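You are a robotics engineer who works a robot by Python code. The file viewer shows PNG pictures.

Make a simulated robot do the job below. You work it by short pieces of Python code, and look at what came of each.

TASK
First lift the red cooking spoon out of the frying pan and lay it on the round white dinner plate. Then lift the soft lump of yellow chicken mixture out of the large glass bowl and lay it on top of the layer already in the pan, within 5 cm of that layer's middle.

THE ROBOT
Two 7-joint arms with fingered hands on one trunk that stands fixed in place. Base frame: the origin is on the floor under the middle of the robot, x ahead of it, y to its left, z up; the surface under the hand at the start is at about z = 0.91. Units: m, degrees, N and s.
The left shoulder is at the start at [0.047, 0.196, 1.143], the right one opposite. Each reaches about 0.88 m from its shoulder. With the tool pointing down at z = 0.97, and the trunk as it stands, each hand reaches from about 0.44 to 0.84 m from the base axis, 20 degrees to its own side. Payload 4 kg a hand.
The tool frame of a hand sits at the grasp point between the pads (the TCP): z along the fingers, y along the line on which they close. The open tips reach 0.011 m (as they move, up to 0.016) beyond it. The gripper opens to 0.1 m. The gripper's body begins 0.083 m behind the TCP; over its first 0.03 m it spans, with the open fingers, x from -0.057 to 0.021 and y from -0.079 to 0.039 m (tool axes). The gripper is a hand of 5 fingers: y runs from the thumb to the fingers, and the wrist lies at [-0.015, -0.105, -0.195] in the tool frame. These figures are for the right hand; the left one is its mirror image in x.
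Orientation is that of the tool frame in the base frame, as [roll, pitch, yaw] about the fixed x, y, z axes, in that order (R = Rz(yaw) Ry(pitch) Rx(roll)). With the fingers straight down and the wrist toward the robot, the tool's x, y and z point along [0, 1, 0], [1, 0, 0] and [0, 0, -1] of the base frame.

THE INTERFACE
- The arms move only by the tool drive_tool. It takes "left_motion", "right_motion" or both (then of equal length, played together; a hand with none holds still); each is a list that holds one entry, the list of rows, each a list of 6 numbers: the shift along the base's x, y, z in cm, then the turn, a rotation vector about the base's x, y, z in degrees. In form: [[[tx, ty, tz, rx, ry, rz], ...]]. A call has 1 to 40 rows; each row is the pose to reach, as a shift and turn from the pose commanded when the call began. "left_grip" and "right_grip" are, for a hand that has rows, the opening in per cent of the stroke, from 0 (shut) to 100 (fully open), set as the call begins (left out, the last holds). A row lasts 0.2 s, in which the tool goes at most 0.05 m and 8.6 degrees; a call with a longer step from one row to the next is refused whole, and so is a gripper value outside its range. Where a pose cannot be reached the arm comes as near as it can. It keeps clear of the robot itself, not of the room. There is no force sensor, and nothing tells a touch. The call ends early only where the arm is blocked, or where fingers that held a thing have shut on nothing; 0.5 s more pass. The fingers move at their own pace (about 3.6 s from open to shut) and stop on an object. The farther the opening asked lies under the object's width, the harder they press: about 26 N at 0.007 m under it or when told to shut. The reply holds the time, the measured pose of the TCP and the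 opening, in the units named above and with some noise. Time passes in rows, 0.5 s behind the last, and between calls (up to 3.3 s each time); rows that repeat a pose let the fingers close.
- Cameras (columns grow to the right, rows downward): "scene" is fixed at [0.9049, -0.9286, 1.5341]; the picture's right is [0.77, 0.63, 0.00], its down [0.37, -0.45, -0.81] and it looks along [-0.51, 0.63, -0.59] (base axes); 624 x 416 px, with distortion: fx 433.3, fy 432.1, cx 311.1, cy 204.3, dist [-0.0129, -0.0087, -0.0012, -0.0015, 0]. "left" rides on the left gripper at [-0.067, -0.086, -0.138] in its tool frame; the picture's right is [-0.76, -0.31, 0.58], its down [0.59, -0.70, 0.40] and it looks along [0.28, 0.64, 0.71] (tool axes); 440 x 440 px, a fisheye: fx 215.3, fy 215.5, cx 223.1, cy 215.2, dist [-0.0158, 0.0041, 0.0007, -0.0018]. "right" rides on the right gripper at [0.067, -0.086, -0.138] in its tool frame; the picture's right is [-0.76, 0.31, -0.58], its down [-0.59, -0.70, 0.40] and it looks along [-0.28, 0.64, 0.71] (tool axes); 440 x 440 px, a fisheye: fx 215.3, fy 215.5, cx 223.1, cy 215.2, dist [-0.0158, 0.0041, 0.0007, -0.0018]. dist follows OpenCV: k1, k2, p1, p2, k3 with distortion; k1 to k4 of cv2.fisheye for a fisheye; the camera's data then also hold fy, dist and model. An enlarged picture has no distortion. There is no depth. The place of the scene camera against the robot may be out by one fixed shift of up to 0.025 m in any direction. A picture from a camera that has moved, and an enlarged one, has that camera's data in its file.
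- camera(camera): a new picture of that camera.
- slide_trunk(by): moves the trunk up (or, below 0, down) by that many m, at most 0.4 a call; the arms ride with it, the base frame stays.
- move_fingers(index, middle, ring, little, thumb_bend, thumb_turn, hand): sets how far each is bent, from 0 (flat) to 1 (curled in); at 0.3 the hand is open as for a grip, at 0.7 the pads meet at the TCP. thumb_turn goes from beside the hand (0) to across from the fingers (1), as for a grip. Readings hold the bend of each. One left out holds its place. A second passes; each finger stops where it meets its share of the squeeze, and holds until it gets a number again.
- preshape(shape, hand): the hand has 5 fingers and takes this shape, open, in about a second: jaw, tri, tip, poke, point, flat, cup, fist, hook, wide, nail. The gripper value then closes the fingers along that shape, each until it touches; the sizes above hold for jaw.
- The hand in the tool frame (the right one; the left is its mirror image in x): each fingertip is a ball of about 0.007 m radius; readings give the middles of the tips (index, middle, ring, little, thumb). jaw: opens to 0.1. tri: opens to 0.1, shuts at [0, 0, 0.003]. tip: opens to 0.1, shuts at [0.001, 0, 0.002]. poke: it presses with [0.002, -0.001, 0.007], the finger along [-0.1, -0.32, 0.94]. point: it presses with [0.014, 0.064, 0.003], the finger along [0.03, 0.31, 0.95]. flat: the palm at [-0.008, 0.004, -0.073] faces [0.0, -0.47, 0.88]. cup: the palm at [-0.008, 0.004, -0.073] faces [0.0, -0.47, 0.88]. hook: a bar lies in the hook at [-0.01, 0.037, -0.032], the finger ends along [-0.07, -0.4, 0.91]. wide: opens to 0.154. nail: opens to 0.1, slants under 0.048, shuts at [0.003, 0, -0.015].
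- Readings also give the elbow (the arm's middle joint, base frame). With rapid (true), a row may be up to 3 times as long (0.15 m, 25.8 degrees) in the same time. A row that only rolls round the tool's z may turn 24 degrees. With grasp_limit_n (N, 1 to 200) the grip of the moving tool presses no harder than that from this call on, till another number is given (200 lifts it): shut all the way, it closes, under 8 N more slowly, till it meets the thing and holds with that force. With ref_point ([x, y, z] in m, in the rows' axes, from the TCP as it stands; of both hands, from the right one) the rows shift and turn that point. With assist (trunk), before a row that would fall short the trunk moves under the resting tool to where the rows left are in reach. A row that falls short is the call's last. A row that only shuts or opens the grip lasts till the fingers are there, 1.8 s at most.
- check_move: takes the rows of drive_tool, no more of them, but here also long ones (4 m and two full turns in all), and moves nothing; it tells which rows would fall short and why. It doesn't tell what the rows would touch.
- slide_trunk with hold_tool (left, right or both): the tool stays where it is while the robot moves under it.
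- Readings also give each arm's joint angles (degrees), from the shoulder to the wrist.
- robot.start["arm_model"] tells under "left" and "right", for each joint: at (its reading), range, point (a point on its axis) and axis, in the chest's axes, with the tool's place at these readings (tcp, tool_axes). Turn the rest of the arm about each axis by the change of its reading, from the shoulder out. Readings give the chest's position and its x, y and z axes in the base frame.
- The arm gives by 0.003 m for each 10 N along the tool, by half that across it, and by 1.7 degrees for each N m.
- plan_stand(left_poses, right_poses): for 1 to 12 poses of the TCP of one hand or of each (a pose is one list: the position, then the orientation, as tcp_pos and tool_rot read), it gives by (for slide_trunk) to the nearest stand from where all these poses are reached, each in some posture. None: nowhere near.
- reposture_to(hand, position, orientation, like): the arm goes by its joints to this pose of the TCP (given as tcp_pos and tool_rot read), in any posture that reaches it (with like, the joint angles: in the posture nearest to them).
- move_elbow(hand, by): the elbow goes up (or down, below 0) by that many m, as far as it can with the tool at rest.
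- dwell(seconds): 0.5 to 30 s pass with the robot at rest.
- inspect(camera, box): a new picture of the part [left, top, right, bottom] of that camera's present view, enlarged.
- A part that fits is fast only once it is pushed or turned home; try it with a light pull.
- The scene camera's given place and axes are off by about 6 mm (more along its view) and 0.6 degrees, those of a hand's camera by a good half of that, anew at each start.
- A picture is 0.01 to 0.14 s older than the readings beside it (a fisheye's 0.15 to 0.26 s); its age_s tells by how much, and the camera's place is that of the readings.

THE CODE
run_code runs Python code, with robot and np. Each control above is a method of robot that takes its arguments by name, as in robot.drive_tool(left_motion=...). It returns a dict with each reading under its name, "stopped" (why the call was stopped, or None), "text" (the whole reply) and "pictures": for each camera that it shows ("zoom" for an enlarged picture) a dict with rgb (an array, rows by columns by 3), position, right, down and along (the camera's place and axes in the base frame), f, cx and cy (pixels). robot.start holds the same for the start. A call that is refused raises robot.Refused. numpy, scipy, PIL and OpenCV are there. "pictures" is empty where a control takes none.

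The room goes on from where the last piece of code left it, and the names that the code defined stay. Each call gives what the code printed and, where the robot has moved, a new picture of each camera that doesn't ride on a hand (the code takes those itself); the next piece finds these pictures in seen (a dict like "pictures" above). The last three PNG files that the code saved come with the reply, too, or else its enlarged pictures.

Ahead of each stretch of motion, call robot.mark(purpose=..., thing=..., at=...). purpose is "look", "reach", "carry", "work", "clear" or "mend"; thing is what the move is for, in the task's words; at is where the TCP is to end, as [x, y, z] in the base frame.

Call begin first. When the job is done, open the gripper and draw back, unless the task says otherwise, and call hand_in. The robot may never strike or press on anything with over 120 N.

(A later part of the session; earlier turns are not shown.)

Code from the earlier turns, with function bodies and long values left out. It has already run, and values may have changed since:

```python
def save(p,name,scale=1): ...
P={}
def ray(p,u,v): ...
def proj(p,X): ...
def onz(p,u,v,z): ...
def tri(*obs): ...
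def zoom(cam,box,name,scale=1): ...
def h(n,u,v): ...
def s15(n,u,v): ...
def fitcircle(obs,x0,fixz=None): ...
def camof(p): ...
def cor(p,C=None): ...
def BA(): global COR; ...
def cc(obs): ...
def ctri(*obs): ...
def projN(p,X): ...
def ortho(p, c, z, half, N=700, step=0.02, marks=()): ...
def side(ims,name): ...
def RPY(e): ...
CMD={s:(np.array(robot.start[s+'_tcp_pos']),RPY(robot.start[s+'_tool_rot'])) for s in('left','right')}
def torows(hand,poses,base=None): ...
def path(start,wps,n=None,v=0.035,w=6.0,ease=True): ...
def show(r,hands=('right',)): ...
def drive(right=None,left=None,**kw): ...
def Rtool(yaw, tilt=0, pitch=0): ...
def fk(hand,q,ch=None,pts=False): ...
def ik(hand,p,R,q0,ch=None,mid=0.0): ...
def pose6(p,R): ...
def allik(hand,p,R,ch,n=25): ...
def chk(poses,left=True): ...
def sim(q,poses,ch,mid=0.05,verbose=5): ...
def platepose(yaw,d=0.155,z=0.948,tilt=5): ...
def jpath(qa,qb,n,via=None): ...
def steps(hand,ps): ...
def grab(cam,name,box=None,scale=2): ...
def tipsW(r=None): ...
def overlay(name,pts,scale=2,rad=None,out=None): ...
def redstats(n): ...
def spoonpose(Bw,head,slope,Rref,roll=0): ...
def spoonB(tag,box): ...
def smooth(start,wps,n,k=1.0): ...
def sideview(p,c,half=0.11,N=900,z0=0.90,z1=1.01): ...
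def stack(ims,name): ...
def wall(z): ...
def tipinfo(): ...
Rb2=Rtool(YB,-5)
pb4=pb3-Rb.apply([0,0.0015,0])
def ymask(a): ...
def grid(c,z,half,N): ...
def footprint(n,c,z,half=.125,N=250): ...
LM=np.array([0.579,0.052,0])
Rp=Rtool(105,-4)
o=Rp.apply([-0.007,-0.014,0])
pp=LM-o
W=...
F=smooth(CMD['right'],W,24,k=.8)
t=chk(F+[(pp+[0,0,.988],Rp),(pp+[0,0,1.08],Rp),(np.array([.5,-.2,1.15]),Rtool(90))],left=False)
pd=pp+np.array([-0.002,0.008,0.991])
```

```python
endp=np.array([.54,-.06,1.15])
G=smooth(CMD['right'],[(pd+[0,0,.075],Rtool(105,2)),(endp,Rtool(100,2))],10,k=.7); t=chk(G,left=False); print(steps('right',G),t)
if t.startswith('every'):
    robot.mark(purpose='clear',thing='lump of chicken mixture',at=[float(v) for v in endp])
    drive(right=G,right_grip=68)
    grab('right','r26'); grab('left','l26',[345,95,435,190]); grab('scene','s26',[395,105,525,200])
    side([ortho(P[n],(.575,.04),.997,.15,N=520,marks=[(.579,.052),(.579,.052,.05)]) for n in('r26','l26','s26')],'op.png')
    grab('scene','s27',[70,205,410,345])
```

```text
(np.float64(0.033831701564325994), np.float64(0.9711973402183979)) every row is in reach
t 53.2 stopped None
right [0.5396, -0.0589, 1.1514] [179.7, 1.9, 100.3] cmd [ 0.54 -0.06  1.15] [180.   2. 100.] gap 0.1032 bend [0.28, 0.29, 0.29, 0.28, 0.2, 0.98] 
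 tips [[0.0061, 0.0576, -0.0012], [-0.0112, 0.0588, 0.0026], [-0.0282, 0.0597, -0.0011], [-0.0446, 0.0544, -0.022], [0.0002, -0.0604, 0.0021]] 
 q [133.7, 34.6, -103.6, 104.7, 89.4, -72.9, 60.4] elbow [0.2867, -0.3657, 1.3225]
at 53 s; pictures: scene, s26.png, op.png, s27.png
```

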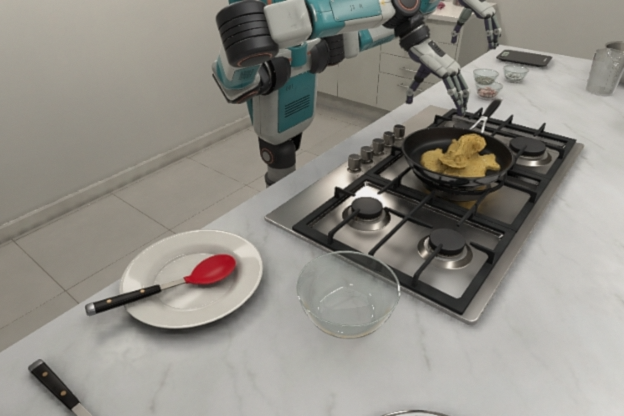

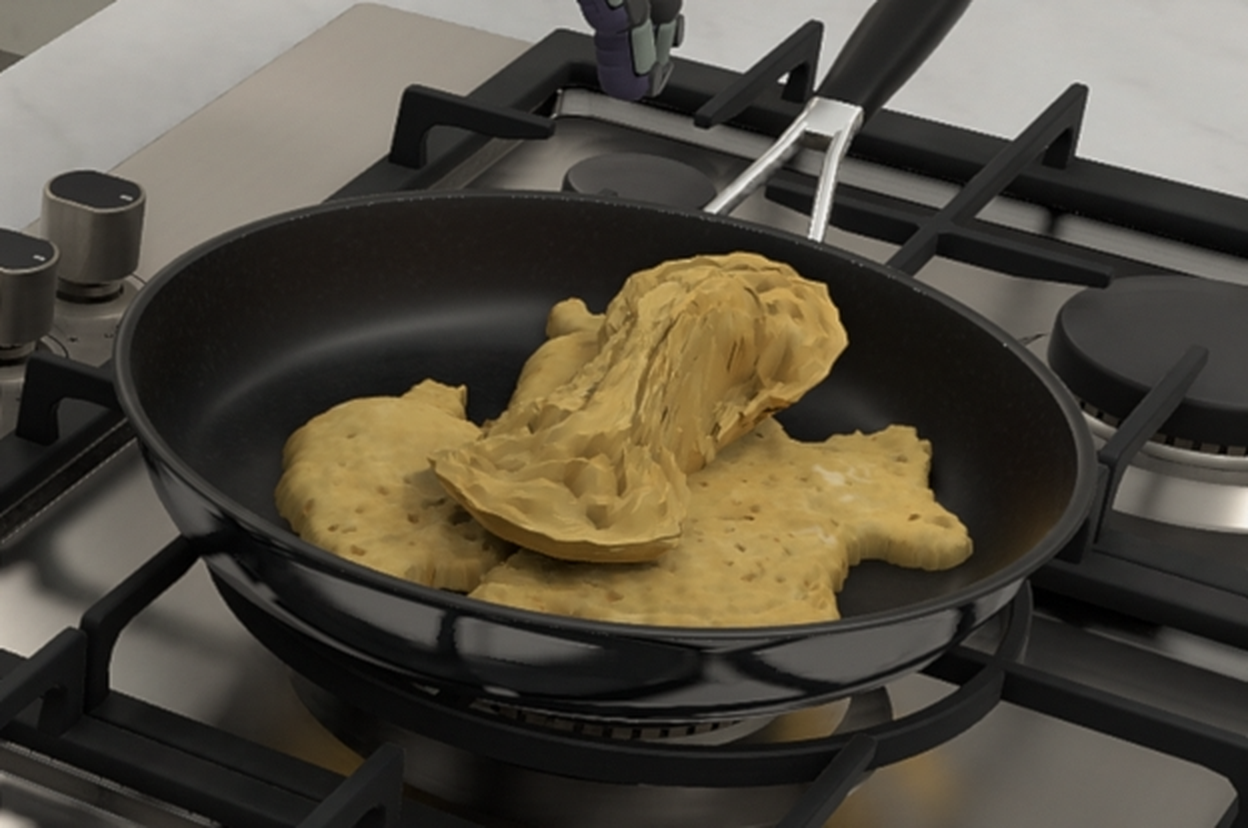

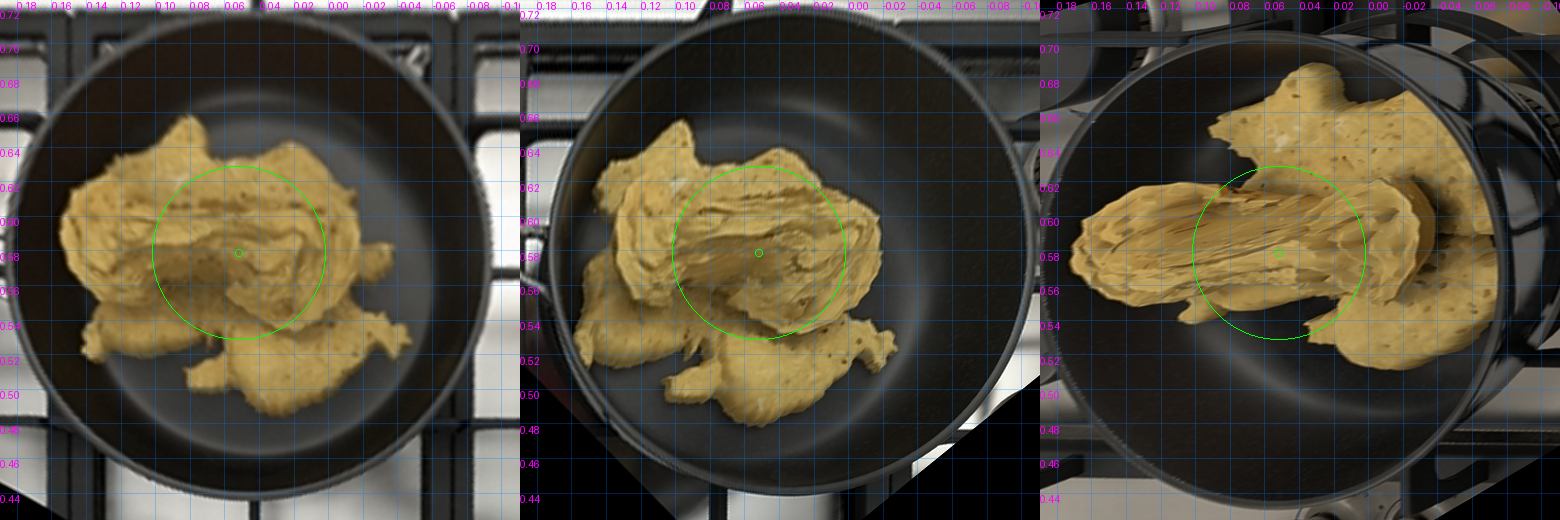

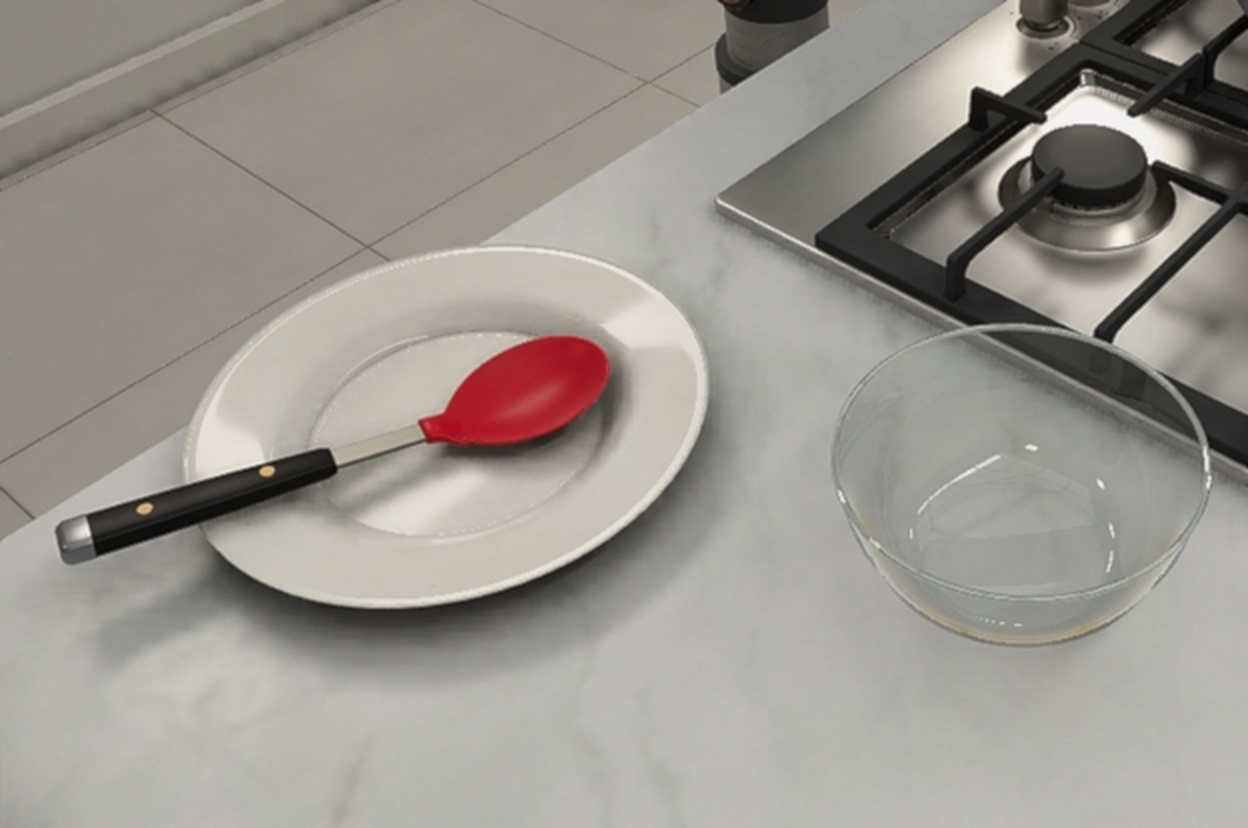

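Request:
hand_in()

```text
Handed in.
```

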